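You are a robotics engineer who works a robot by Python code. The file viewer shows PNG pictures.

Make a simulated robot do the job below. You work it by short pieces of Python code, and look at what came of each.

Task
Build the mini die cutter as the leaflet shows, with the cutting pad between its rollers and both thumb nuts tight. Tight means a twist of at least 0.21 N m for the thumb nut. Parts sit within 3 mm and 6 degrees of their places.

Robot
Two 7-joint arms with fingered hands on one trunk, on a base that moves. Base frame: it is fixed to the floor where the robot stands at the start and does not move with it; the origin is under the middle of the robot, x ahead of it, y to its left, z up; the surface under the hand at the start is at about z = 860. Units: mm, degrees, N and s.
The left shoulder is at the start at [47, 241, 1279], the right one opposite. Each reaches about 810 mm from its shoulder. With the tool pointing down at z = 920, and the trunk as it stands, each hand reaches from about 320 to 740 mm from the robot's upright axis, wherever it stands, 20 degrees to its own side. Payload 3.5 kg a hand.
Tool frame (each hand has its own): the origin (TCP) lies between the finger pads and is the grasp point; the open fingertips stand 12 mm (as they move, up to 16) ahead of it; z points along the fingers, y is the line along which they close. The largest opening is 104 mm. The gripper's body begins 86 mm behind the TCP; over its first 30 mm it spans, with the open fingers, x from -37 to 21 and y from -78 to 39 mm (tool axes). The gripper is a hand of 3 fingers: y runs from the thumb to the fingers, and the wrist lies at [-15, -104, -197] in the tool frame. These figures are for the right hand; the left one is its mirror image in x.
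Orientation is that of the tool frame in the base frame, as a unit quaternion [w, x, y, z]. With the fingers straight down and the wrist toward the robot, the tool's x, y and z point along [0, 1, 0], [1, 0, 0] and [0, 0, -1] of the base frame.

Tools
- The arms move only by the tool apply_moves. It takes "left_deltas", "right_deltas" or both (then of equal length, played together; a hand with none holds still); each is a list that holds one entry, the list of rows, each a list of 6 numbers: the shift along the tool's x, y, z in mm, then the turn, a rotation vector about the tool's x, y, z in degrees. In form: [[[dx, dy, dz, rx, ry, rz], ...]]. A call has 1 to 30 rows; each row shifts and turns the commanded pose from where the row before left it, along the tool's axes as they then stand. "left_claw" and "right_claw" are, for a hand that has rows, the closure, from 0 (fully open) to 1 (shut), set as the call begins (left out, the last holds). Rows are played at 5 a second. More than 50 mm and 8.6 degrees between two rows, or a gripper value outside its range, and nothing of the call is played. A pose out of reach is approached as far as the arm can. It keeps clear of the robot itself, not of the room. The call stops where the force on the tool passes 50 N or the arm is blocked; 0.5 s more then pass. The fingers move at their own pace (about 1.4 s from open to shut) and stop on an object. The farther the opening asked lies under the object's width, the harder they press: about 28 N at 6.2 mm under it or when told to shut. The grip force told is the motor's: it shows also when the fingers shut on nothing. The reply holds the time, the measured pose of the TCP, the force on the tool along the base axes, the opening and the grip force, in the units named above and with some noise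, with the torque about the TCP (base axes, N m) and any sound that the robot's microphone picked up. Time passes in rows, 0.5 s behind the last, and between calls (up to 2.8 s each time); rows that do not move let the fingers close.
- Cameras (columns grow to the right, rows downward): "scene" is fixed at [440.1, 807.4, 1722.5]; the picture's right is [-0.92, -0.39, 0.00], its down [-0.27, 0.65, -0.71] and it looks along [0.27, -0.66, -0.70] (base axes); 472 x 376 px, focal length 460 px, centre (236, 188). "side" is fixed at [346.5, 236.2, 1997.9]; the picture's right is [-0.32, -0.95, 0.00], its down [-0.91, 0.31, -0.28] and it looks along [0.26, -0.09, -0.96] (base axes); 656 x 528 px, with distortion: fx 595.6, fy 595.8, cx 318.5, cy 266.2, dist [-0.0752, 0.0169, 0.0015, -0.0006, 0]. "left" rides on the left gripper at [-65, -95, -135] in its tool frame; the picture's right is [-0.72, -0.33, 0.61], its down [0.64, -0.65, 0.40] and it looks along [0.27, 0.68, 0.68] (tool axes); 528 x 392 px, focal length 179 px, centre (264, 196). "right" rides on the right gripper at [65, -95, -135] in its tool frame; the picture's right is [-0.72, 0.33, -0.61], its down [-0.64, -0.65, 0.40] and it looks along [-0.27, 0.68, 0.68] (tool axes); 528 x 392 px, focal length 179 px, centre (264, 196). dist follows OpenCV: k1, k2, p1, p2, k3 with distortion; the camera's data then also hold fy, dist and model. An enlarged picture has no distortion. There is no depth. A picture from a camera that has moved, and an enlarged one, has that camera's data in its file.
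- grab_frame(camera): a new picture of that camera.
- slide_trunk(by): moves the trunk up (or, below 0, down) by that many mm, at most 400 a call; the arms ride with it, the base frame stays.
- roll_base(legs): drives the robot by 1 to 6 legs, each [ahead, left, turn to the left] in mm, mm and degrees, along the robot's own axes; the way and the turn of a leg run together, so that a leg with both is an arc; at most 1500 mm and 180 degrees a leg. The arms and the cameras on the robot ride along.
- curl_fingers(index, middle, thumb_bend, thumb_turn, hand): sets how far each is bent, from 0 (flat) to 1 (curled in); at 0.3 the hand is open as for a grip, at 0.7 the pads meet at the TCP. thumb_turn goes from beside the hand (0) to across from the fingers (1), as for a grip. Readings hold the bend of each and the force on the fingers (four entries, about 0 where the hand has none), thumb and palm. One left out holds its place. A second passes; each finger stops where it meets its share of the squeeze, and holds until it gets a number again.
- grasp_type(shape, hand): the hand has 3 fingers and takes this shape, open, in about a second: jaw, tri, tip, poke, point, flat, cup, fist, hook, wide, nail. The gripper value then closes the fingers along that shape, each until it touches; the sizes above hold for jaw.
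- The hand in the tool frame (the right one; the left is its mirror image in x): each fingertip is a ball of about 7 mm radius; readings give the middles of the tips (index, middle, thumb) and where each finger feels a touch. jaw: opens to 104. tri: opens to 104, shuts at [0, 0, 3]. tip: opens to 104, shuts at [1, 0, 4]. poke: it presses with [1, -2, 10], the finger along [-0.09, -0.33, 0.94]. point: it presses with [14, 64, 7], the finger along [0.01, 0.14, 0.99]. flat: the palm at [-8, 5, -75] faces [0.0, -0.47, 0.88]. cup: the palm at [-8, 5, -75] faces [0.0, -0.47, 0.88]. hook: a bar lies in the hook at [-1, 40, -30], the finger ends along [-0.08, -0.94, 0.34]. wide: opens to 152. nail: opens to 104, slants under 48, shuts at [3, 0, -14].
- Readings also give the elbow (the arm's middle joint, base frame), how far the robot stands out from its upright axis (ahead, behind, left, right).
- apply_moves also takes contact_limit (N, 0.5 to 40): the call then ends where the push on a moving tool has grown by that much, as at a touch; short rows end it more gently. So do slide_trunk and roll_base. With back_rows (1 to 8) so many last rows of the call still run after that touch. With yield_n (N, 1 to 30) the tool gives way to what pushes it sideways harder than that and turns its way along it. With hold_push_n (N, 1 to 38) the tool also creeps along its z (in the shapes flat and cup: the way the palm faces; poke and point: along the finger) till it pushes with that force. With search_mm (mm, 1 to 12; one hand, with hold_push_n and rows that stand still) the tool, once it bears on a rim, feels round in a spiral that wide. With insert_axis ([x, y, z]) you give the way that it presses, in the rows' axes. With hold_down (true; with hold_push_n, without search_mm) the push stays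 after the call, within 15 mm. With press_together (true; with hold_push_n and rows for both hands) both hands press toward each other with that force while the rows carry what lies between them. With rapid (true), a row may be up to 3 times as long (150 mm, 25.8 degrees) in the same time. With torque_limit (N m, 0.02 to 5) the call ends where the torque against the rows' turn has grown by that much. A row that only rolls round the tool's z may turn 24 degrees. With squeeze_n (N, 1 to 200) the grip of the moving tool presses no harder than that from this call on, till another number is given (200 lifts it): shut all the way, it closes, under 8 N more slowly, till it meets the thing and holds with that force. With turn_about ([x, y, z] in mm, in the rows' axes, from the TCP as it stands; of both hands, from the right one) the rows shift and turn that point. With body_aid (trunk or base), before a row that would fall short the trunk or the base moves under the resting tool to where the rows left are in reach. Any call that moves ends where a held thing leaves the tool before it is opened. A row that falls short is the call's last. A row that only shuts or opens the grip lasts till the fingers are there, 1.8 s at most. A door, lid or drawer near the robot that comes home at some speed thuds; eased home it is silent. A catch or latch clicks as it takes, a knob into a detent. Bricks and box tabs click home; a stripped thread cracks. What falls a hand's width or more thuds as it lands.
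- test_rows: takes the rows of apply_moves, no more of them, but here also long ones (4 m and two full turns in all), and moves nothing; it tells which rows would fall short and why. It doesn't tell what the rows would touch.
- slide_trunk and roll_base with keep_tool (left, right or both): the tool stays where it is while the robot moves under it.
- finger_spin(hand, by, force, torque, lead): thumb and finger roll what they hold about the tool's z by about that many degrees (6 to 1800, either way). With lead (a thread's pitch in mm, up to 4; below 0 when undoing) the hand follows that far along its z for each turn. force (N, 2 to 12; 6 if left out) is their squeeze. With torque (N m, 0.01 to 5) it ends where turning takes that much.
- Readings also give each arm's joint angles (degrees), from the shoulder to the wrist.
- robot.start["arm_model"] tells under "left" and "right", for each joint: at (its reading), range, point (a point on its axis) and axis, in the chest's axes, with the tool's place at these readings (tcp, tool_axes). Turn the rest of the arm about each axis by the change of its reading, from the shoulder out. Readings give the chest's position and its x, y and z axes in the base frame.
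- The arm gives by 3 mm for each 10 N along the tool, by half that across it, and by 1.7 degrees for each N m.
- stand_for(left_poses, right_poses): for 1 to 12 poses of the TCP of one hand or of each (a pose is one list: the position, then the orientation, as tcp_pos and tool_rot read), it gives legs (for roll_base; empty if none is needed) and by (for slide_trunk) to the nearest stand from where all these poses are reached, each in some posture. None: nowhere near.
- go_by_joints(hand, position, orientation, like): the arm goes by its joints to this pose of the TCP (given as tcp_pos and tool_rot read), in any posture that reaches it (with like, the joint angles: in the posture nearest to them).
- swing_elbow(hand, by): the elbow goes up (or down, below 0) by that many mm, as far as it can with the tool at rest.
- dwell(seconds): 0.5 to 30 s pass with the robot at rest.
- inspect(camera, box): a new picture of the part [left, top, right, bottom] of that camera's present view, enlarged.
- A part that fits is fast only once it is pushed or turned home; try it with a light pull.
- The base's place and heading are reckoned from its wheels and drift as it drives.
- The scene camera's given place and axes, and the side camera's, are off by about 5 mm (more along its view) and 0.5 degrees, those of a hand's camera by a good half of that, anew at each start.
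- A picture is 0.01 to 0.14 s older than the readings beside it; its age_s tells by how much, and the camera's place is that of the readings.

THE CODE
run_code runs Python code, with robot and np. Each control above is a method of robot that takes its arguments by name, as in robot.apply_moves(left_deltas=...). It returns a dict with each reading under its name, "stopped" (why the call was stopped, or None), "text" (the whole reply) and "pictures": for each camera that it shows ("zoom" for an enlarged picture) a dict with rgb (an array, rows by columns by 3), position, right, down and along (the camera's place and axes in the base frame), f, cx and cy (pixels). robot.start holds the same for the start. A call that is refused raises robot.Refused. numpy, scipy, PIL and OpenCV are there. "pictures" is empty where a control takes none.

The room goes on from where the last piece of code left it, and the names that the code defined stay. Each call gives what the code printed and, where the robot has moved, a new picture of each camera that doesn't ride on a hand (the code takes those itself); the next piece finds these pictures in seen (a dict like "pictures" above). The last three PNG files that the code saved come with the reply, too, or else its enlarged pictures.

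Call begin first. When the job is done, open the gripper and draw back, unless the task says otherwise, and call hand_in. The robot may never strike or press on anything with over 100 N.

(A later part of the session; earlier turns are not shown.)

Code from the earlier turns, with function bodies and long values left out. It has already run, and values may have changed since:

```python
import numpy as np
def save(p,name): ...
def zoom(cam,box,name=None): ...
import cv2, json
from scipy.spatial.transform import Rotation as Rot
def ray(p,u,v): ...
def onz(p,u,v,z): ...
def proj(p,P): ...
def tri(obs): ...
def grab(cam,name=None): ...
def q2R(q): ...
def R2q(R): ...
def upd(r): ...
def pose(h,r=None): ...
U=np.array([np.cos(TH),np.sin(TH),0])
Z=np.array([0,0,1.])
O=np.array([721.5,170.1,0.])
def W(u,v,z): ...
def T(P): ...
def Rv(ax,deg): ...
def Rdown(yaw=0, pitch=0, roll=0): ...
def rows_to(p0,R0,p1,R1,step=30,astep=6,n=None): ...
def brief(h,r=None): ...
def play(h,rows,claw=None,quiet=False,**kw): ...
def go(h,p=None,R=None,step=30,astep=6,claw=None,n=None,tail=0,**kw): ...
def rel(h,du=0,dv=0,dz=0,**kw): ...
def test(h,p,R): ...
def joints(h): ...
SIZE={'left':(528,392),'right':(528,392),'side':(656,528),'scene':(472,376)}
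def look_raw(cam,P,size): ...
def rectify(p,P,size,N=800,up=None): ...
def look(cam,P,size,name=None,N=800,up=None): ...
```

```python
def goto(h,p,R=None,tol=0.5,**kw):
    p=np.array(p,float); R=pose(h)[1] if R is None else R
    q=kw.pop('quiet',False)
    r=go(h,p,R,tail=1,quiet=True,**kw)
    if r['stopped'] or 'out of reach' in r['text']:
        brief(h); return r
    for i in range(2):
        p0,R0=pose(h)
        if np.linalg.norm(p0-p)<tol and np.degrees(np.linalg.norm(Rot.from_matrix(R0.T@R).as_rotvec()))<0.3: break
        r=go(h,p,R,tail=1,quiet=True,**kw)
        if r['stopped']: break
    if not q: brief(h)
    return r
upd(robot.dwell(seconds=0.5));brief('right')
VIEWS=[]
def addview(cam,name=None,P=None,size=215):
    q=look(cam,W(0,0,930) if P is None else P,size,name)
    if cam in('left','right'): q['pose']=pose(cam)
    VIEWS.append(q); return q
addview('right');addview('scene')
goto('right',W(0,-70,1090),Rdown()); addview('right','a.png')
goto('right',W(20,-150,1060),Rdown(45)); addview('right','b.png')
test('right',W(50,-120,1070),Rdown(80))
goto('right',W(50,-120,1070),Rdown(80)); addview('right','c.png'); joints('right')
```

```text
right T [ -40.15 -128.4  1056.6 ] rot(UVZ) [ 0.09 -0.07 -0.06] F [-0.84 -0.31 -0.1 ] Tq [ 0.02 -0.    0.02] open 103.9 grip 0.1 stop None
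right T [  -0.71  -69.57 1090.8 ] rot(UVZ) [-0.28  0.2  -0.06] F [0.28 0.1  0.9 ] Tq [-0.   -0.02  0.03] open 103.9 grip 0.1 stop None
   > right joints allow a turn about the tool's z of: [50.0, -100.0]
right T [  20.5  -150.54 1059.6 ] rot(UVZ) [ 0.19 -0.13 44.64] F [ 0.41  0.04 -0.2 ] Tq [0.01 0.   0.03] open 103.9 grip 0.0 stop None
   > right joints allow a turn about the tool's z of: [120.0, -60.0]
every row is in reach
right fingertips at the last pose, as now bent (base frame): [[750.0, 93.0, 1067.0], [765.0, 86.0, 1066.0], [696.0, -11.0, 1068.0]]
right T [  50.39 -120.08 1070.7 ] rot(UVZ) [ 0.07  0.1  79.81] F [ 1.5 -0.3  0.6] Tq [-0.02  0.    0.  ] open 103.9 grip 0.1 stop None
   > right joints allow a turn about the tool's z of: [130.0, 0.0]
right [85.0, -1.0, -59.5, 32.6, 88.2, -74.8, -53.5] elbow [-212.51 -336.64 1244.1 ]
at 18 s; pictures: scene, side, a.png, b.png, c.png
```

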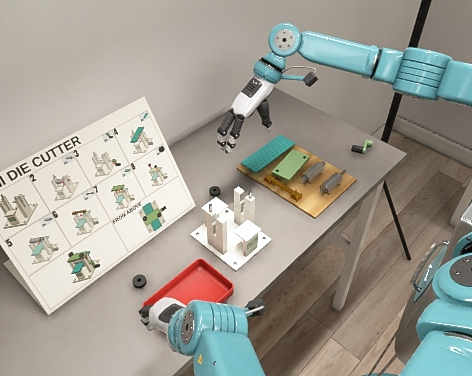

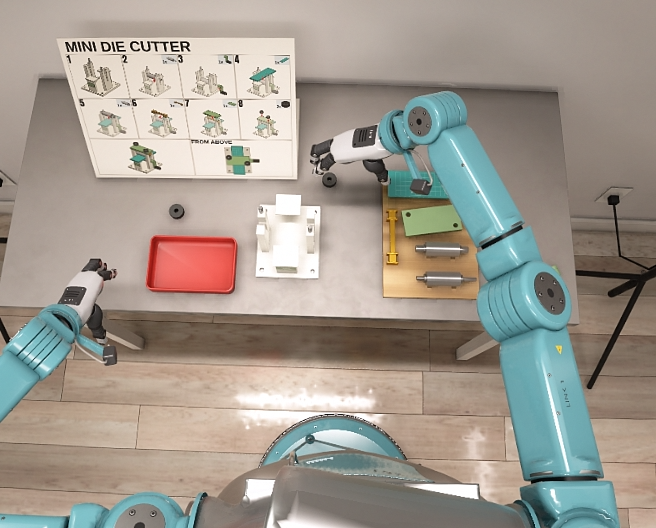

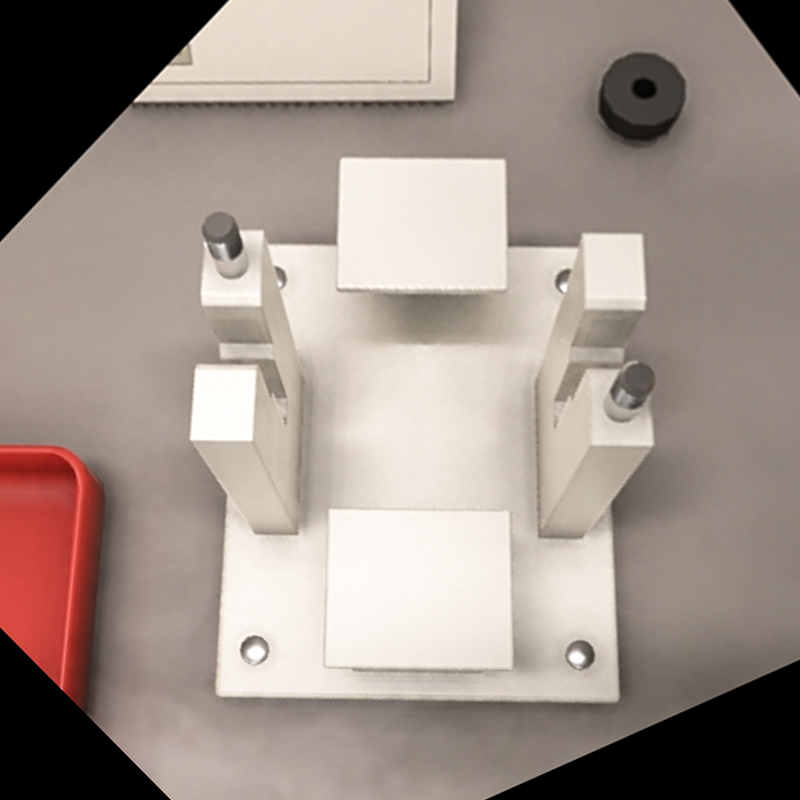

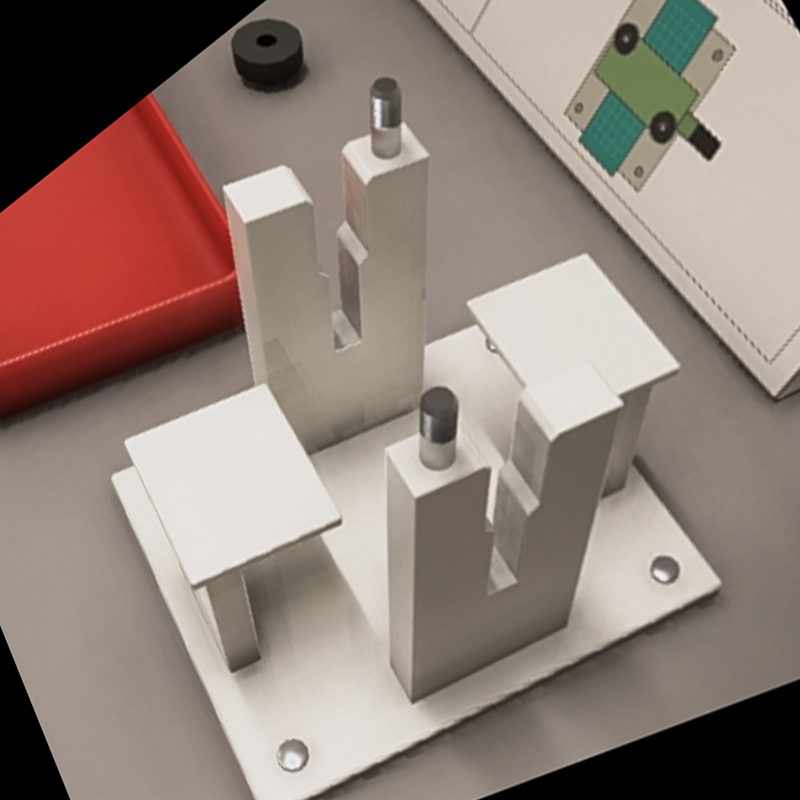

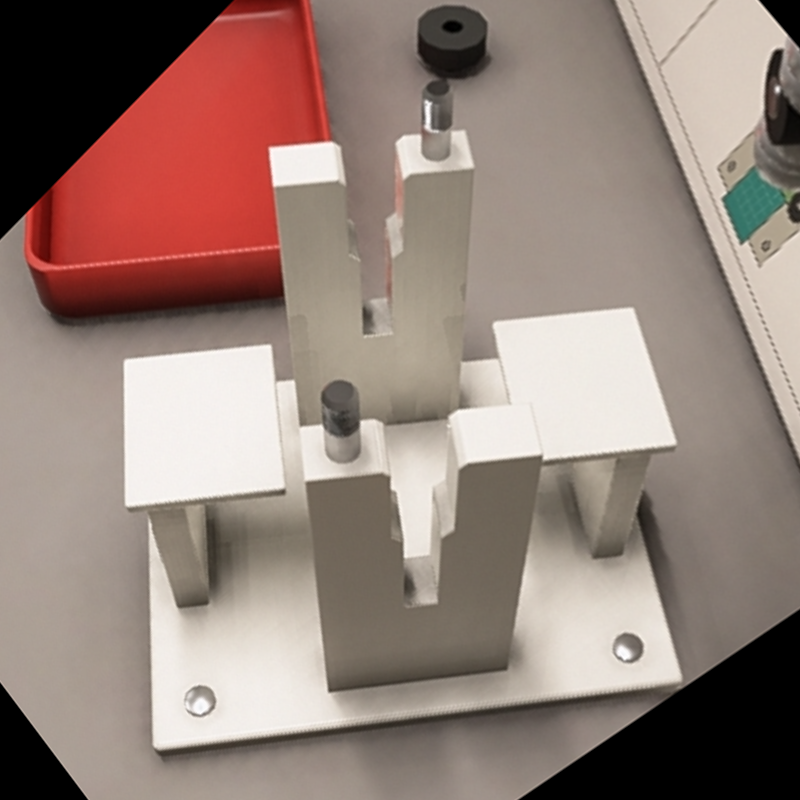

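```python
addview('side','a.png')
goto('right',W(-60,-130,1060),Rdown(10))
test('right',W(-110,-110,990),Rdown(15,-25))
print(T(O+Rdown(0,-25)[:,2]),T(O+Rdown(0,25)[:,2]))
```

```text
right T [ -59.83 -129.39 1059.9 ] rot(UVZ) [-0.16 -0.03 10.  ] F [-0.81  0.45 -1.1 ] Tq [-0.02 -0.02 -0.03] open 103.9 grip 0.0 stop None
   > right joints allow a turn about the tool's z of: [110.0, -140.0]
every row is in reach
right fingertips at the last pose, as now bent (base frame): [[634.0, 107.0, 1011.0], [634.0, 90.0, 1011.0], [528.0, 111.0, 963.0]]
[ 0.42  0.   -0.91] [-0.42 -0.   -0.91]
at 21 s; pictures: scene, side, a.png
```

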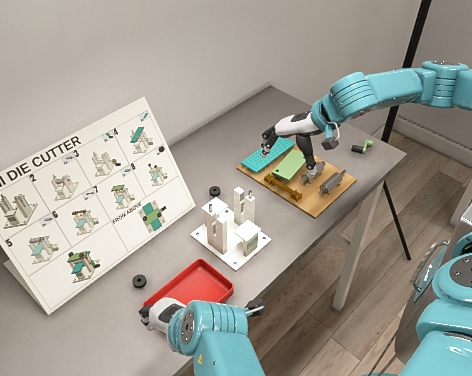

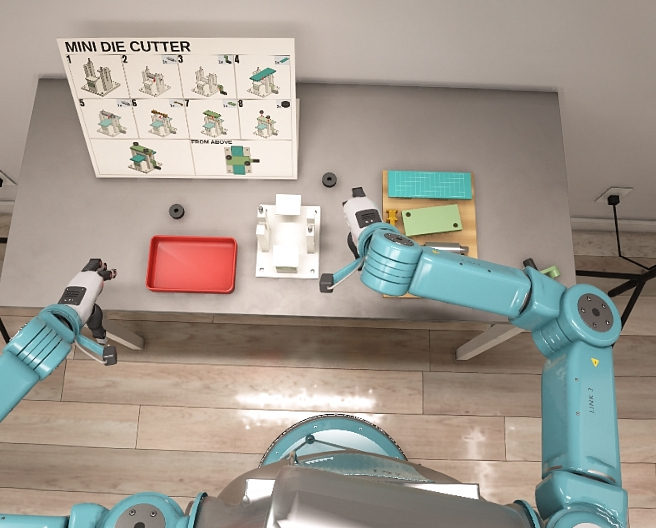

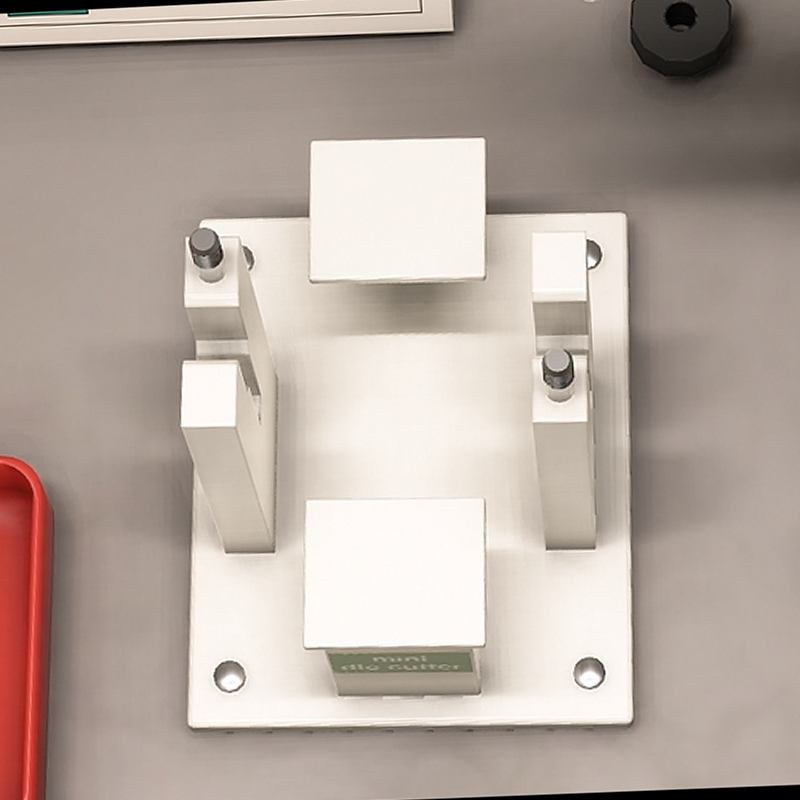

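```python
goto('right',W(-110,-110,1000),Rdown(15,-25)); addview('right','a.png')
goto('right',W(-110,-110,1080),Rdown(0,-15))
test('right',W(-60,10,1090),Rdown(-25,-10))
goto('right',W(-60,10,1090),Rdown(-25,-10)); addview('right','b.png'); joints('right')
save(VIEWS[0],'c.png')
print([(i,v['cam']) for i,v in enumerate(VIEWS)])
```

```text
right T [-110.53 -110.51  999.2 ] rot(UVZ) [  3.45 -24.85  14.99] F [0.4  0.36 0.  ] Tq [-0.02  0.02 -0.01] open 103.7 grip 0.2 stop None
   > right joints allow a turn about the tool's z of: [60.0, -100.0]
right T [-110.06 -110.34 1078.9 ] rot(UVZ) [  0.02 -14.85  -0.24] F [0.11 0.57 0.2 ] Tq [-0.01 -0.01  0.02] open 103.7 grip 0.1 stop None
   > right joints allow a turn about the tool's z of: [70.0, -250.0]
every row is in reach
right fingertips at the last pose, as now bent (base frame): [[714.0, 163.0, 1099.0], [702.0, 150.0, 1098.0], [628.0, 241.0, 1079.0]]
right T [ -59.96   10.77 1089.6 ] rot(UVZ) [ -2.41  -9.73 -24.8 ] F [0.66 0.24 0.3 ] Tq [ 0.03  0.   -0.02] open 103.7 grip 0.1 stop None
   > right joints allow a turn about the tool's z of: [0.0, -150.0]
right [88.2, -23.2, -85.7, 62.8, 36.2, -106.8, 101.1] elbow [-243.15 -217.78 1254.2 ]
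[(0, 'right'), (1, 'scene'), (2, 'right'), (3, 'right'), (4, 'right'), (5, 'side'), (6, 'right'), (7, 'right')]
at 30 s; pictures: scene, side, a.png, b.png, c.png
```

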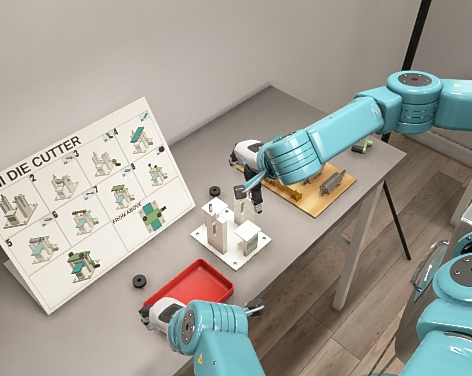

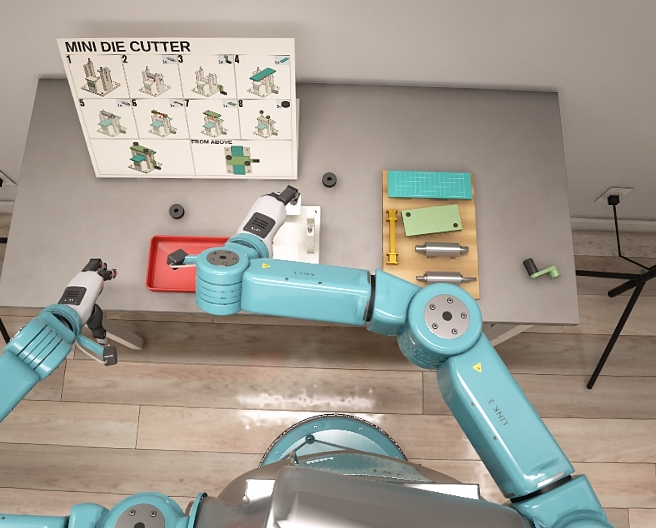

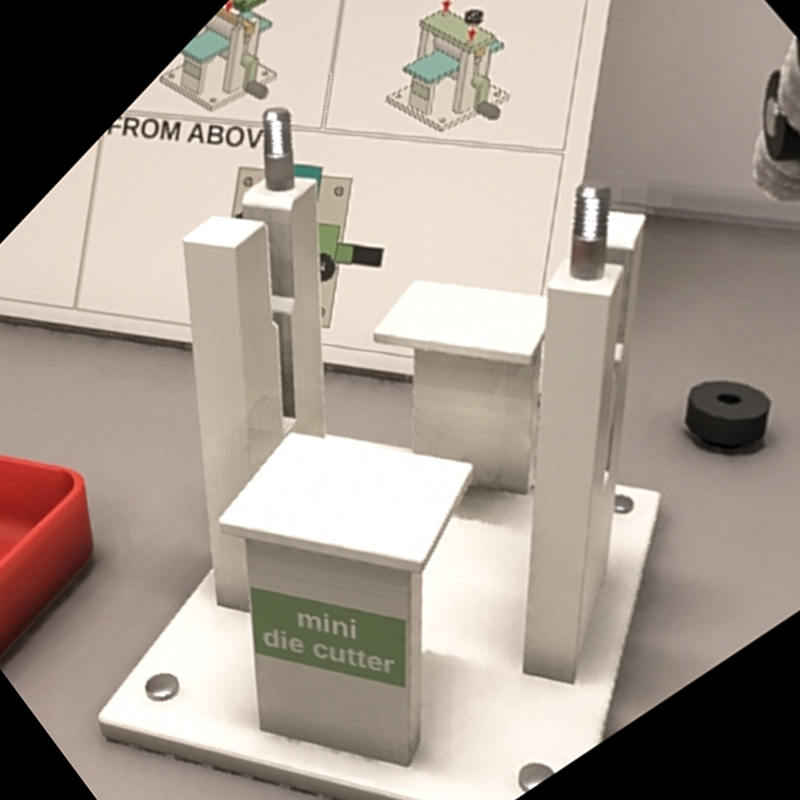

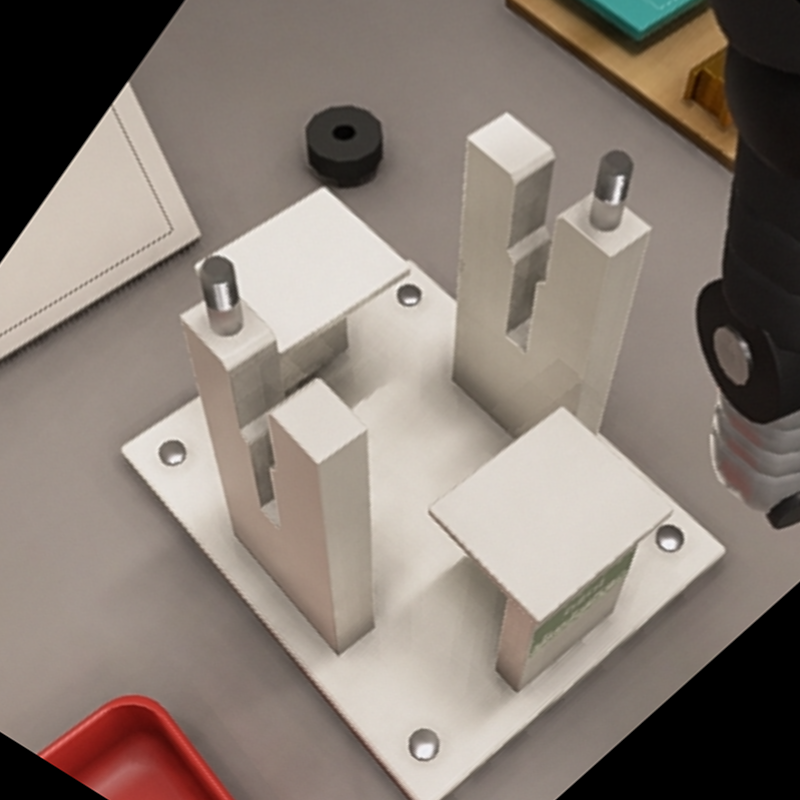

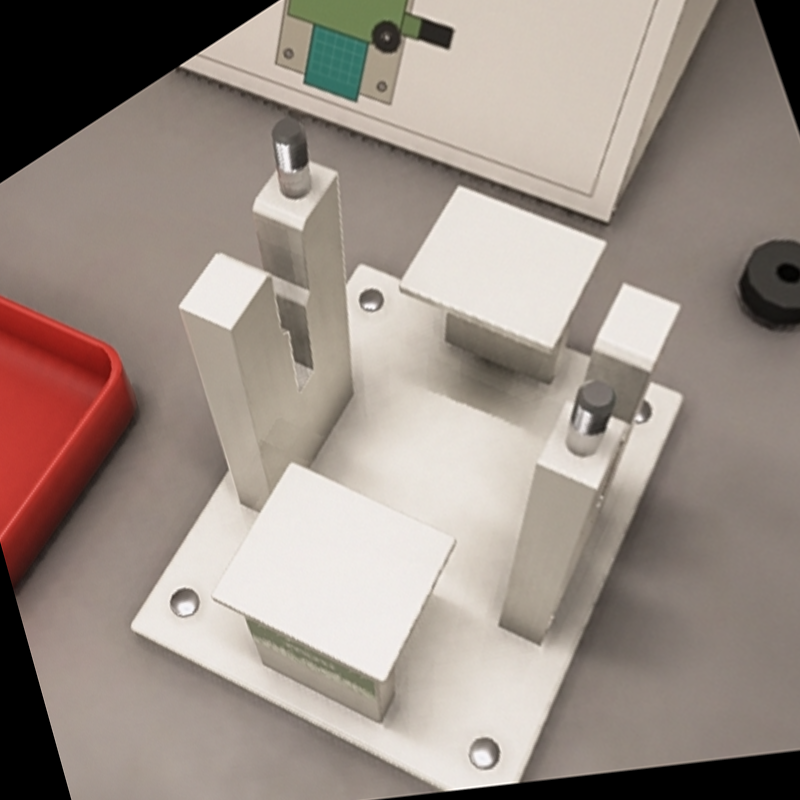

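```python
CL={
0:dict(FT_nl=(213,597),FT_nr=(385,677),FT_fl=(293,463),FT_fr=(457,540),RT_nl=(400,284),RT_nr=(555,343),RT_fl=(459,187),RT_fr=(606,241),sL=(289,130),sR=(597,393),c_nl=(184,601),c_nr=(484,752),c_fl=(371,299),Lp_nl=(179,307),Lp_nr=(231,329),Lp_fr=(336,172),Rp_nl=(537,462),Rp_nr=(593,487),Rp_fl=(625,284),Rp_fr=(680,305),Rb_nl=(500,627),Rb_nr=(542,645),nR=(788,272)),
1:dict(FT_nl=(538,585),FT_nr=(667,484),FT_fl=(426,499),FT_fr=(552,400),RT_nr=(382,275),RT_fl=(150,290),RT_fr=(277,199),sL=(228,264),sR=(577,149),c_nl=(435,774),c_nr=(691,563),c_fl=(113,515),c_fr=(369,325),Lp_nl=(332,429),Lp_nr=(371,398),Lp_fl=(186,319),Rp_nl=(582,238),Rp_nr=(620,210),Rp_fl=(435,137),Rp_fr=(474,110),Lb_nl=(333,702),Lb_nr=(370,673),Rb_fl=(432,415),nR=(267,135)),
2:dict(FT_nl=(325,666),FT_nr=(513,667),FT_fl=(329,509),FT_fr=(510,511),RT_nl=(337,288),RT_nr=(507,289),RT_fl=(340,157),RT_fr=(506,159),sL=(219,227),sR=(637,379),c_nl=(254,650),c_nr=(580,654),Lp_nl=(191,440),Lp_nr=(253,441),Lp_fr=(263,231),Rp_nl=(592,445),Rp_nr=(654,445),Rp_fl=(583,234),Rp_fr=(643,234),Lb_nl=(253,533),Lb_nr=(298,534),Rb_nl=(540,537),Rb_nr=(585,538),nR=(644,88)),
3:dict(FT_nl=(125,442),FT_nr=(194,584),FT_fl=(264,384),FT_fr=(341,519),RT_nl=(467,302),RT_fl=(586,254),RT_fr=(680,365),sL=(385,86),sR=(439,399),c_nr=(292,754),c_fr=(664,569),Lp_nl=(223,186),Lp_nr=(243,221),Lp_fr=(429,154),Rp_nl=(386,449),Rp_nr=(414,498),Rp_fr=(622,402),Rb_nl=(390,663),Rb_nr=(414,702),Rb_fr=(567,626),nL=(266,40)),
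4:dict(FT_nl=(124,360),FT_nr=(126,505),FT_fl=(271,345),FT_fr=(285,489),RT_nl=(493,322),RT_fl=(633,309),RT_fr=(677,445),sL=(437,88),sR=(340,392),c_nr=(199,700),c_fr=(628,647),Lp_nl=(269,147),Lp_nr=(273,186),Lp_fl=(465,130),Lp_fr=(474,168),Rp_nl=(301,426),Rp_nr=(305,479),Rp_fl=(531,403),Rp_fr=(542,455),Rb_nr=(329,691),Rb_fr=(508,669),nL=(453,26)),
5:dict(FT_nl=(304,646),FT_nr=(486,645),FT_fl=(306,499),FT_fr=(485,498),RT_nl=(309,280),RT_nr=(486,278),RT_fl=(311,140),RT_fr=(485,138),sL=(204,241),sR=(557,362),c_nl=(230,676),c_nr=(589,673),Lp_nl=(182,427),Lp_nr=(236,427),Lp_fr=(238,236),Rp_nl=(533,422),Rp_nr=(588,422),Rp_fl=(532,232),Rp_fr=(586,232),Lb_nl=(225,552),Lb_nr=(275,552),Rb_nl=(546,549),Rb_nr=(596,549),nR=(681,15)),
6:dict(FT_nl=(220,521),FT_nr=(423,562),FT_fl=(290,434),FT_fr=(473,465),RT_nl=(374,333),RT_nr=(531,354),RT_fl=(415,281),sL=(277,112),sR=(593,189),c_nl=(162,685),Lp_nl=(184,239),Lp_nr=(235,247),Lp_fr=(316,181),Rp_nl=(549,286),Rp_nr=(611,295),Rp_fr=(645,214),Rb_nl=(524,675),Rb_nr=(574,683),Lb_nl=(217,604),nR=(729,399)),
7:dict(FT_nl=(537,620),FT_nr=(672,511),FT_fl=(429,510),FT_fr=(562,407),RT_nr=(411,269),RT_fr=(325,187),RT_fl=(195,267),sL=(217,268),sR=(618,161),c_nl=(423,744),c_nr=(669,538),c_fl=(172,452),c_fr=(409,294),Lp_nl=(320,462),Lp_nr=(367,428),Lp_fl=(181,316),Rp_nl=(612,256),Rp_nr=(651,228),Rp_fl=(467,138),Rp_fr=(506,113),Lb_nl=(339,655),Lb_nr=(374,628),Rb_fl=(454,379),nR=(344,132))}
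from scipy.optimize import least_squares
def corr(v,c,e=None):
    # c: 6 numbers (mm, deg) in the raw camera's own axes; e: extra world 6
    raw=v.get('raw',v); Rc=np.array([raw['right'],raw['down'],raw['along']],float).T
    dR=Rot.from_rotvec(Rc@np.radians(c[3:6])).as_matrix(); pos=np.array(v['position'])+Rc@c[:3]
    if e is not None:
        dR=Rot.from_rotvec(np.radians(e[3:6])).as_matrix()@dR; pos=pos+e[:3]
    w=dict(v); w['position']=pos
    for k in('right','down','along'): w[k]=dR@np.array(v[k])
    return w
def BA(sp=0.4,sr=0.1):
    names=sorted({n for c in CL.values() for n in c if sum(n in d for d in CL.values())>1})
    P0=np.array([tri([(VIEWS[i],*c[n]) for i,c in CL.items() if n in c])[0] for n in names])
    cams=['right','left','scene','side']; hv=[i for i in CL if VIEWS[i]['cam'] in('right','left')]
    def unpack(x): return x[:24].reshape(4,6),x[24:24+6*len(hv)].reshape(-1,6),x[24+6*len(hv):].reshape(-1,3)
    def res(x):
        C,E,P=unpack(x);out=[]
        for i,c in CL.items():
            v=VIEWS[i];w=corr(v,C[cams.index(v['cam'])],E[hv.index(i)] if i in hv else None)
            Ri=np.linalg.inv(np.array([w['right'],w['down'],w['along']]))
            idx=[names.index(n) for n in c if n in names];uv=np.array([c[n] for n in c if n in names])
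            q=(P[idx]-w['position'])@Ri
            out.append(((q[:,:2]/q[:,2:]*w['f']+[w['cx'],w['cy']])-uv).ravel()/1.0)
        out.append((C[:2]/[3,3,3,.3,.3,.3]).ravel());out.append((C[2:]/[10,10,12,.8,.8,.8]).ravel());out.append((E/[sp,sp,sp,sr,sr,sr]).ravel())
        return np.concatenate(out)
    s=least_squares(res,np.r_[np.zeros(24+6*len(hv)),P0.ravel()],loss='soft_l1',f_scale=2)
    C,E,P=unpack(s.x);print('rms',np.sqrt(np.mean(s.fun**2)));print(C);print(E)
    cov=np.linalg.inv(s.jac.T@s.jac);sd=np.sqrt(np.diag(cov));print('sd',sd[:6],sd[-3:])
    return dict(zip(cams,C)),dict(zip(names,P))
CAL,PT=BA()
for n,P in PT.items(): print(n,T(P))
```

```text
rms 0.7556901183612056
[[-0.25  0.39 -3.45 -0.32 -0.36 -0.28]
 [ 0.    0.   -0.    0.    0.    0.  ]
 [-4.49 -2.6  26.3  -0.4   0.51 -0.22]
 [ 2.73 -3.63  2.79 -0.52  0.14  0.17]]
[[-0.21  0.55 -0.44  0.06 -0.05 -0.  ]
 [ 0.58 -0.28  0.04 -0.03  0.02  0.01]
 [-0.06 -0.04 -0.05 -0.    0.04  0.01]
 [-0.02 -0.03  0.38 -0.02 -0.04 -0.02]
 [ 0.02 -0.08 -0.09  0.01  0.02 -0.02]
 [-0.23 -0.02  0.16  0.    0.03  0.04]]
sd [1.16 0.88 1.85 0.13 0.12 0.12] [0.54 0.48 1.44]
FT_fl [-34.52  19.02 930.32]
FT_fr [-34.99 -28.45 930.28]
FT_nl [-74.57  19.33 930.42]
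FT_nr [-74.99 -27.89 930.29]
Lb_nl [-28.68  47.29 865.3 ]
Lb_nr [-28.78  33.4  864.78]
Lp_fl [ 23.09  46.63 976.74]
Lp_fr [ 23.31  33.06 976.44]
Lp_nl [-28.77  47.03 977.17]
Lp_nr [-28.85  33.32 976.89]
RT_fl [ 68.8   17.93 929.79]
RT_fr [ 68.07 -29.6  930.42]
RT_nl [ 28.31  18.3  930.07]
RT_nr [ 27.65 -29.16 930.49]
Rb_fl [ 21.48 -43.73 865.58]
Rb_fr [ 22.4  -56.75 863.57]
Rb_nl [-29.64 -43.13 864.31]
Rb_nr [-29.81 -56.86 865.38]
Rp_fl [ 22.38 -43.34 976.54]
Rp_fr [ 21.83 -57.23 977.27]
Rp_nl [-29.62 -42.87 977.06]
Rp_nr [-29.95 -56.6  977.12]
c_fl [ 59.05  44.45 866.07]
c_fr [ 57.99 -55.75 865.68]
c_nl [-64.89  45.83 866.4 ]
c_nr [-66.14 -54.17 866.09]
nL [ 54.19 224.78 871.28]
nR [128.53 -84.42 872.49]
sL [ 14.14  39.67 997.6 ]
sR [-20.74 -49.68 997.61]
at 30 s; pictures: none, as the robot has not moved
```

```python
O=np.mean([PT[n] for n in PT if n[:2] in('FT','RT','c_','Lp','Rp')],0);O[2]=0
TH=np.radians(-20.95);U=np.array([np.cos(TH),np.sin(TH),0]);V=np.array([-np.sin(TH),np.cos(TH),0])
for n in ['sL','sR','c_fl','c_nl','c_fr','c_nr','nL','nR']: print(n,T(PT[n]))
def cv(v): return corr(v,CAL[v['cam']])
def onplane(v,px,axis,val):
    o,d=ray(cv(v),*px); ot=T(o); dt=np.array([d@U,d@V,d[2]]); k='uvz'.index(axis)
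    return ot+dt*(val-ot[k])/dt[k]
def tr(*obs):
    P,e=tri([(cv(v),*px) for v,px in obs]); return T(P),e
for px in [(405,606),(438,604),(440,538),(454,520),(463,438),(402,540),(392,523),(390,480)]: print(px,onplane(VIEWS[4],px,'v',-52))
for px in [(335,350),(360,342),(361,265),(367,255),(366,184),(330,277)]: print(px,onplane(VIEWS[3],px,'v',38))
goto('right',W(-60,-200,1080),Rdown(0))
goto('right',W(-20,-390,1020),Rdown(0))
B=W(20,-270,880)
addview('right','a.png',B,300);addview('scene','b.png',B,300);addview('side','c.png',B,300)
```

```text
sL [ 16.97  44.87 997.6 ]
sR [-16.9  -44.87 997.61]
c_fl [ 61.83  50.16 866.07]
c_nl [-62.12  50.13 866.4 ]
c_fr [ 61.91 -50.04 865.68]
c_nr [-62.24 -49.87 866.09]
nL [ 54.92 230.43 871.28]
nR [132.77 -77.91 872.49]
(405, 606) [ -4.3  -52.   912.46]
(438, 604) [  4.27 -52.   911.35]
(440, 538) [  3.89 -52.   945.24]
(454, 520) [  6.96 -52.   952.81]
(463, 438) [  7.68 -52.   986.14]
(402, 540) [ -5.14 -52.   946.38]
(392, 523) [ -7.47 -52.   954.68]
(390, 480) [ -7.82 -52.   973.02]
(335, 350) [ -3.99  38.   913.2 ]
(360, 342) [  4.22  38.   912.2 ]
(361, 265) [  5.58  38.   945.35]
(367, 255) [  7.51  38.   948.41]
(366, 184) [  7.93  38.   974.86]
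(330, 277) [ -3.9   38.   945.36]
right T [ -60.45 -199.89 1080.2 ] rot(UVZ) [ 0.28 -0.19 -0.15] F [ 0.24 -0.34  0.2 ] Tq [-0.05  0.01 -0.01] open 103.7 grip 0.0 stop None
   > right joints allow a turn about the tool's z of: [120.0, -210.0]
right T [ -19.63 -390.71 1022.  ] rot(UVZ) [ 0.09 -0.06  0.01] F [ 0.1   0.57 -0.4 ] Tq [-0.01  0.03  0.05] open 103.7 grip 0.2 stop None
   > right joints allow a turn about the tool's z of: [150.0, -140.0]
at 36 s; pictures: scene, side, a.png, b.png, c.png
```

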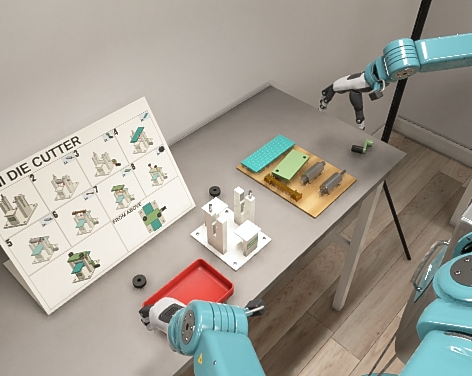

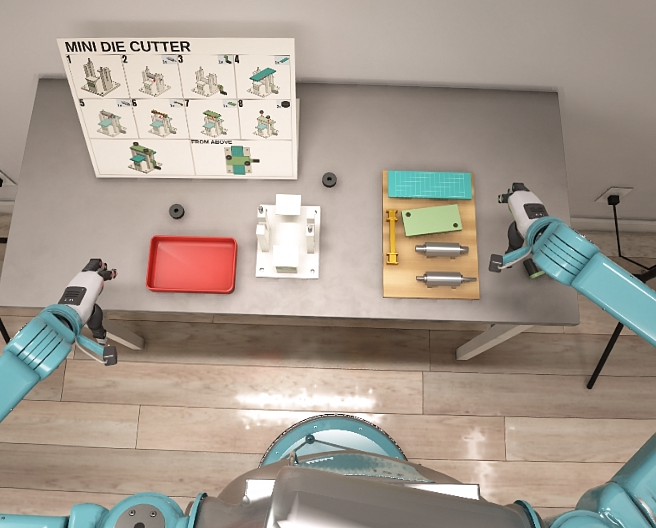

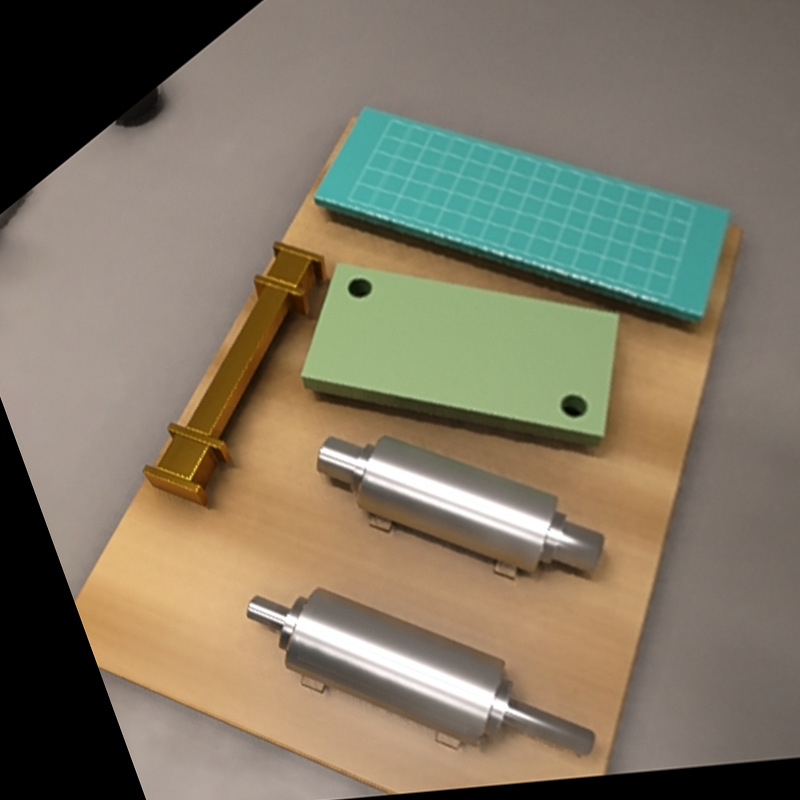

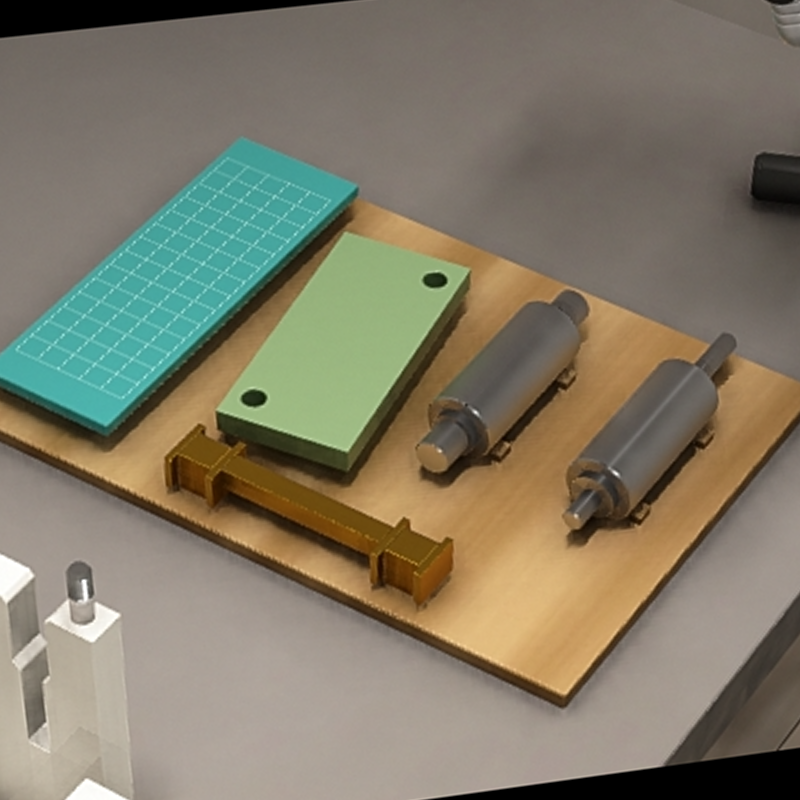

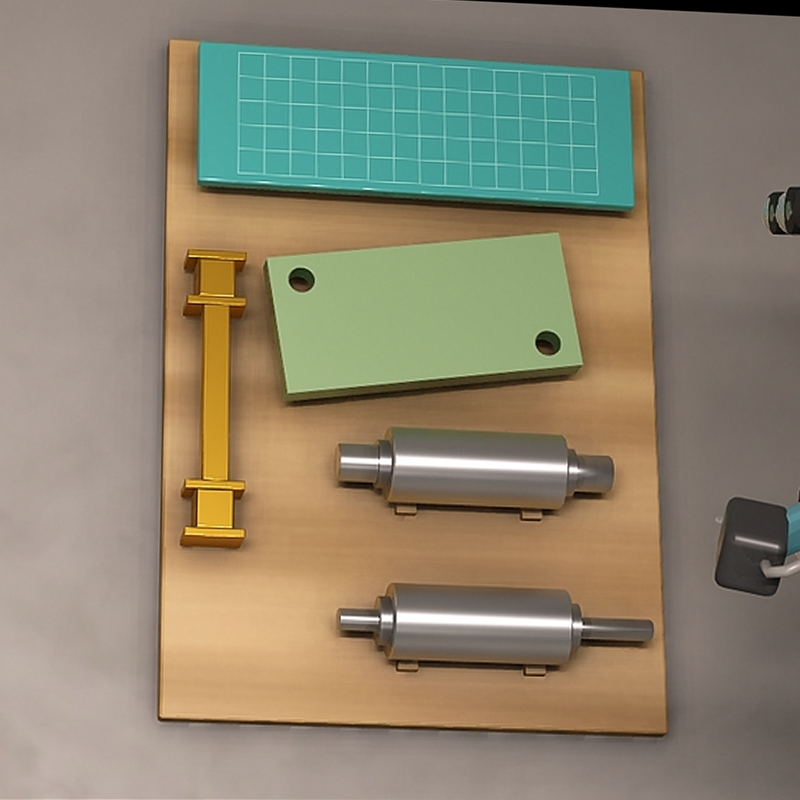

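```python
goto('right',W(60,-440,1000),Rdown(55)); addview('right','a.png',B,300)
goto('right',W(-80,-430,1000),Rdown(30))
CK=W(-50,-480,870)
CKs=look('scene',CK,130,'b.png')
test('right',W(-100,-570,960),Rdown(0,-10))
goto('right',W(-100,-570,960),Rdown(0,-10));joints('right')
CKr=look('right',CK,130,'c.png')
print([(i,v['cam']) for i,v in enumerate(VIEWS)])
```

```text
right T [  59.63 -441.1   999.1 ] rot(UVZ) [ 0.26 -0.04 55.  ] F [-0.42  0.27 -0.3 ] Tq [-0.02 -0.02  0.01] open 103.7 grip 0.0 stop None
   > right joints allow a turn about the tool's z of: [160.0, -10.0]
right T [ -80.13 -430.15 1000.4 ] rot(UVZ) [ 0.32  0.06 30.03] F [-0.83  0.22 -0.5 ] Tq [-0.02 -0.02 -0.03] open 103.7 grip 0.1 stop None
   > right joints allow a turn about the tool's z of: [150.0, -170.0]
every row is in reach
right fingertips at the last pose, as now bent (base frame): [[474.0, -344.0, 968.0], [469.0, -360.0, 967.0], [364.0, -308.0, 949.0]]
right T [ -98.04 -570.75  960.  ] rot(UVZ) [  0.04 -10.06  -0.23] F [ 1.18 -0.83  0.1 ] Tq [0.   0.02 0.  ] open 103.7 grip 0.1 stop None
   > right joints allow a turn about the tool's z of: [150.0, 0.0]
right [63.7, 89.1, -88.1, 111.5, 33.6, -26.8, 59.5] elbow [-472.33 -663.19 1264.3 ]
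[(0, 'right'), (1, 'scene'), (2, 'right'), (3, 'right'), (4, 'right'), (5, 'side'), (6, 'right'), (7, 'right'), (8, 'right'), (9, 'scene'), (10, 'side'), (11, 'right')]
at 46 s; pictures: scene, side, a.png, b.png, c.png
```

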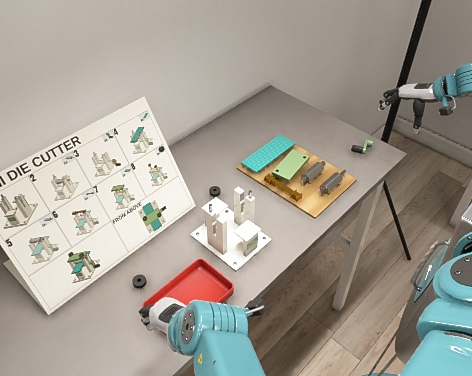

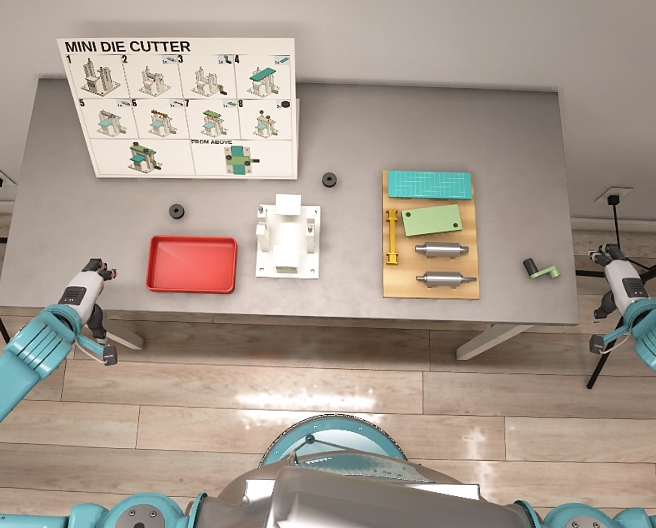

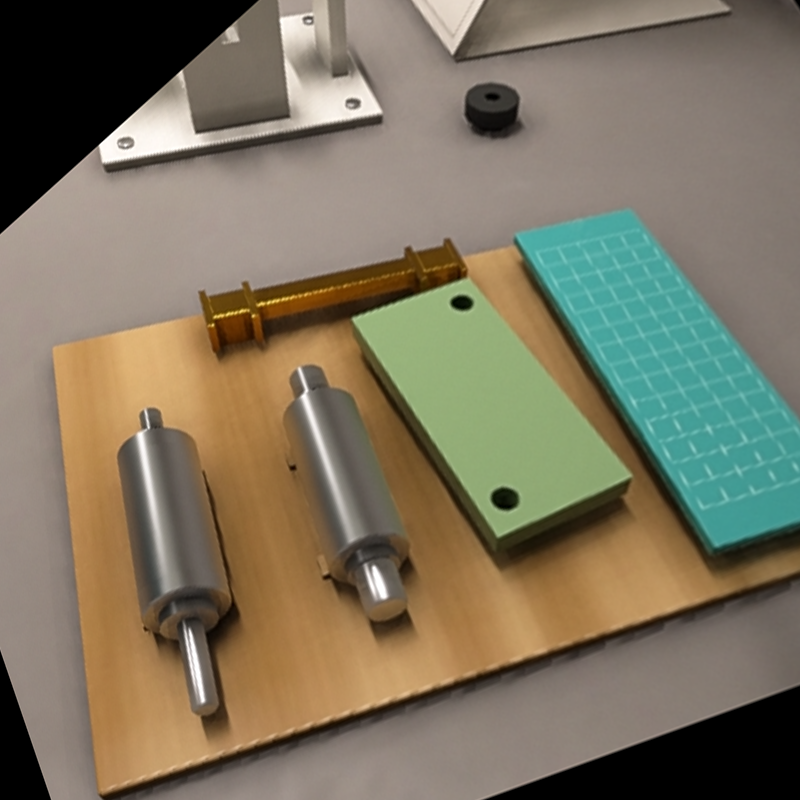

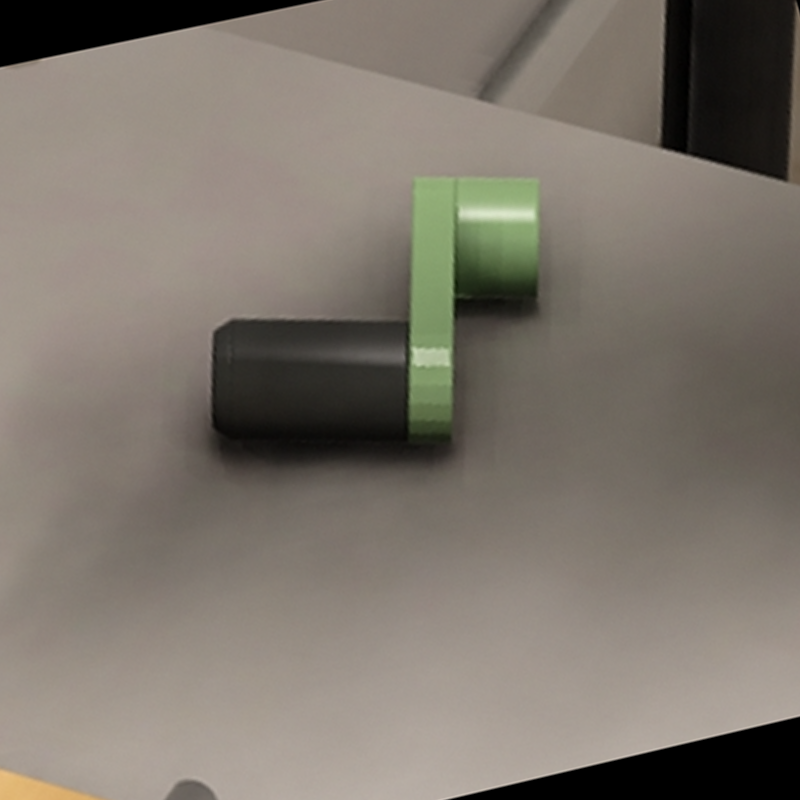

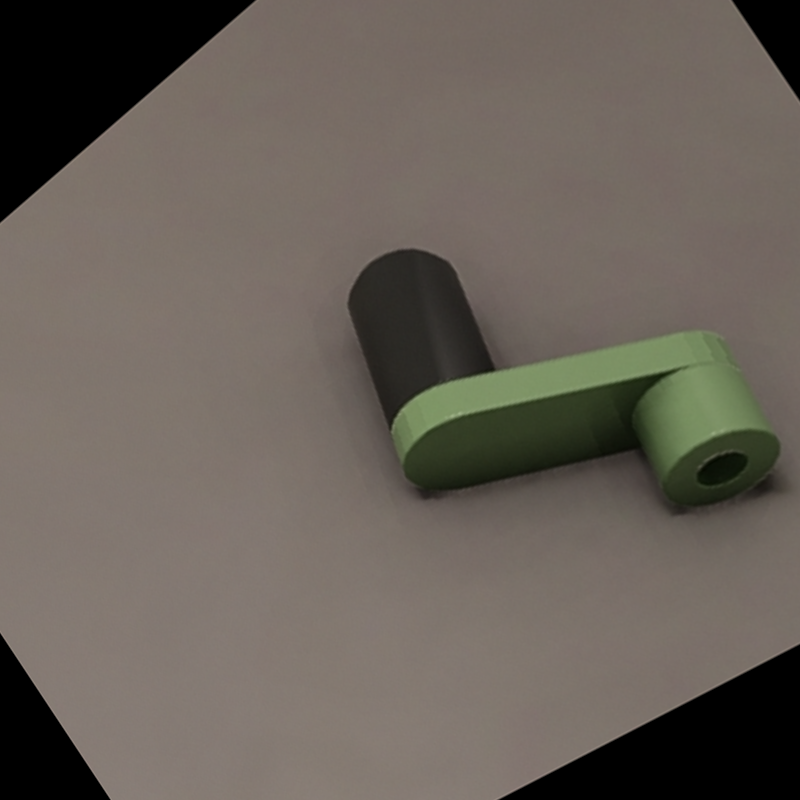

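```python
CKd=look('side',CK,130,'a.png')
CL[8]=dict(pad_fl=(366,107),pad_fr=(731,210),pad_nl=(315,197),pad_nr=(702,315),pl_fl=(337,263),pl_fr=(619,313),pl_nl=(303,377),pl_nr=(603,436),hL=(359,287),hR=(574,405))
CL[9]=dict(pad_fr=(243,137),pad_nr=(359,189),pad_nl=(107,428),pl_fl=(217,412),pl_fr=(345,232),pl_nl=(348,453),pl_nr=(470,270),hL=(253,398),hR=(434,279),b_nl=(566,697),sR=(79,569))
CL[10]=dict(pad_fl=(200,42),pad_fr=(628,70),pad_nl=(198,184),pad_nr=(634,206),pl_fl=(267,258),pl_fr=(558,232),pl_nl=(287,393),pl_nr=(583,365),hL=(301,279),hR=(547,342),b_nl=(159,718),b_nr=(666,733))
CL[11]=dict(pad_nl=(515,233),pad_fl=(632,209),pad_nr=(715,550),pl_nl=(352,318),pl_fl=(470,279),pl_nr=(498,538),pl_fr=(632,477),hL=(461,302),hR=(504,498),b_nl=(53,347),b_nr=(100,794),c_nr=(125,142),c_fr=(352,103),nR=(492,96))
CAL,PT=BA()
for n,P in PT.items(): print(n,T(P))
V8,V9,V10,V11=VIEWS[8:12]
print('lower L end',tr((V9,(572,521)),(V10,(339,619)),(V8,(251,607))))
print('lower R end',tr((V11,(205,708)),(V10,(652,630)),(V8,(591,742))))
print('upper L end',tr((V9,(432,458)),(V10,(338,463)),(V8,(322,454))))
print('upper R end',tr((V11,(387,609)),(V10,(613,474)),(V8,(599,552))))
```

```text
rms 0.901304735325778
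[[ -0.97  -0.03  -3.41  -0.42  -0.19  -0.15]
 [ -0.     0.    -0.    -0.    -0.     0.  ]
 [-10.94   4.97  23.53   0.06   0.89  -0.09]
 [  2.22  -3.02   7.34  -0.47   0.15   0.38]]
[[-0.47  0.48 -0.29  0.06 -0.05 -0.  ]
 [ 0.39 -0.48  0.18 -0.05  0.04 -0.02]
 [-0.19 -0.05  0.02 -0.01  0.06  0.03]
 [-0.06  0.09  0.38 -0.04 -0.01 -0.  ]
 [ 0.07 -0.03 -0.1  -0.1  -0.02  0.  ]
 [-0.15  0.05  0.15 -0.08  0.04 -0.01]
 [ 0.29  0.06  0.02  0.1  -0.05 -0.02]
 [ 0.08 -0.1  -0.32  0.02  0.05 -0.02]]
sd [1.03 0.8  1.21 0.1  0.1  0.08] [0.44 0.44 1.38]
FT_fl [-31.26  23.47 930.81]
FT_fr [-31.43 -23.95 930.97]
FT_nl [-71.2   23.52 930.76]
FT_nr [-71.28 -23.66 930.79]
Lb_nl [-25.6   51.63 865.99]
Lb_nr [-25.62  37.76 865.52]
Lp_fl [ 26.06  51.62 977.08]
Lp_fr [ 26.23  37.88 976.99]
Lp_nl [-25.71  51.55 977.46]
Lp_nr [-25.7   37.88 977.16]
RT_fl [ 71.75  23.1  930.63]
RT_fr [ 71.25 -24.36 931.52]
RT_nl [ 31.36  23.18 930.77]
RT_nr [ 30.98 -24.18 931.45]
Rb_fl [ 23.29 -37.29 870.04]
Rb_fr [ 26.05 -51.78 864.72]
Rb_nl [-25.86 -38.54 865.14]
Rb_nr [-25.93 -52.2  866.22]
Rp_fl [ 25.86 -38.35 977.25]
Rp_fr [ 25.38 -52.2  978.02]
Rp_nl [-25.98 -38.25 977.57]
Rp_nr [-26.2  -51.96 977.66]
b_nl [-108.36 -188.19  864.45]
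b_nr [-107.98 -376.68  863.81]
c_fl [ 61.89  49.38 867.17]
c_fr [ 61.31 -50.73 867.35]
c_nl [-61.68  49.92 866.92]
c_nr [-62.25 -49.89 867.1 ]
hL [  54.94 -235.63  884.84]
hR [  35.62 -329.5   884.46]
nL [ 55.61 229.14 872.29]
nR [131.63 -78.52 874.24]
pad_fl [ 151.6  -197.57  880.05]
pad_fr [ 151.34 -365.65  880.58]
pad_nl [  93.68 -197.55  879.95]
pad_nr [  95.56 -366.33  878.36]
pl_fl [  62.84 -222.94  884.05]
pl_fr [  80.6  -334.75  884.11]
pl_nl [  10.21 -231.01  884.16]
pl_nr [  27.85 -342.97  883.41]
sL [ 17.13  44.53 997.92]
sR [-17.03 -44.91 997.93]
lower L end (array([ -73.2 , -250.92,  878.34]), [1.57, 0.57, 1.43])
lower R end (array([ -73.31, -367.96,  880.16]), [0.15, 0.27, 0.4])
upper L end (array([ -14.  , -250.52,  878.54]), [1.0, 0.54, 0.94])
upper R end (array([ -13.92, -354.39,  880.72]), [0.21, 0.4, 0.52])
at 46 s; pictures: a.png
```

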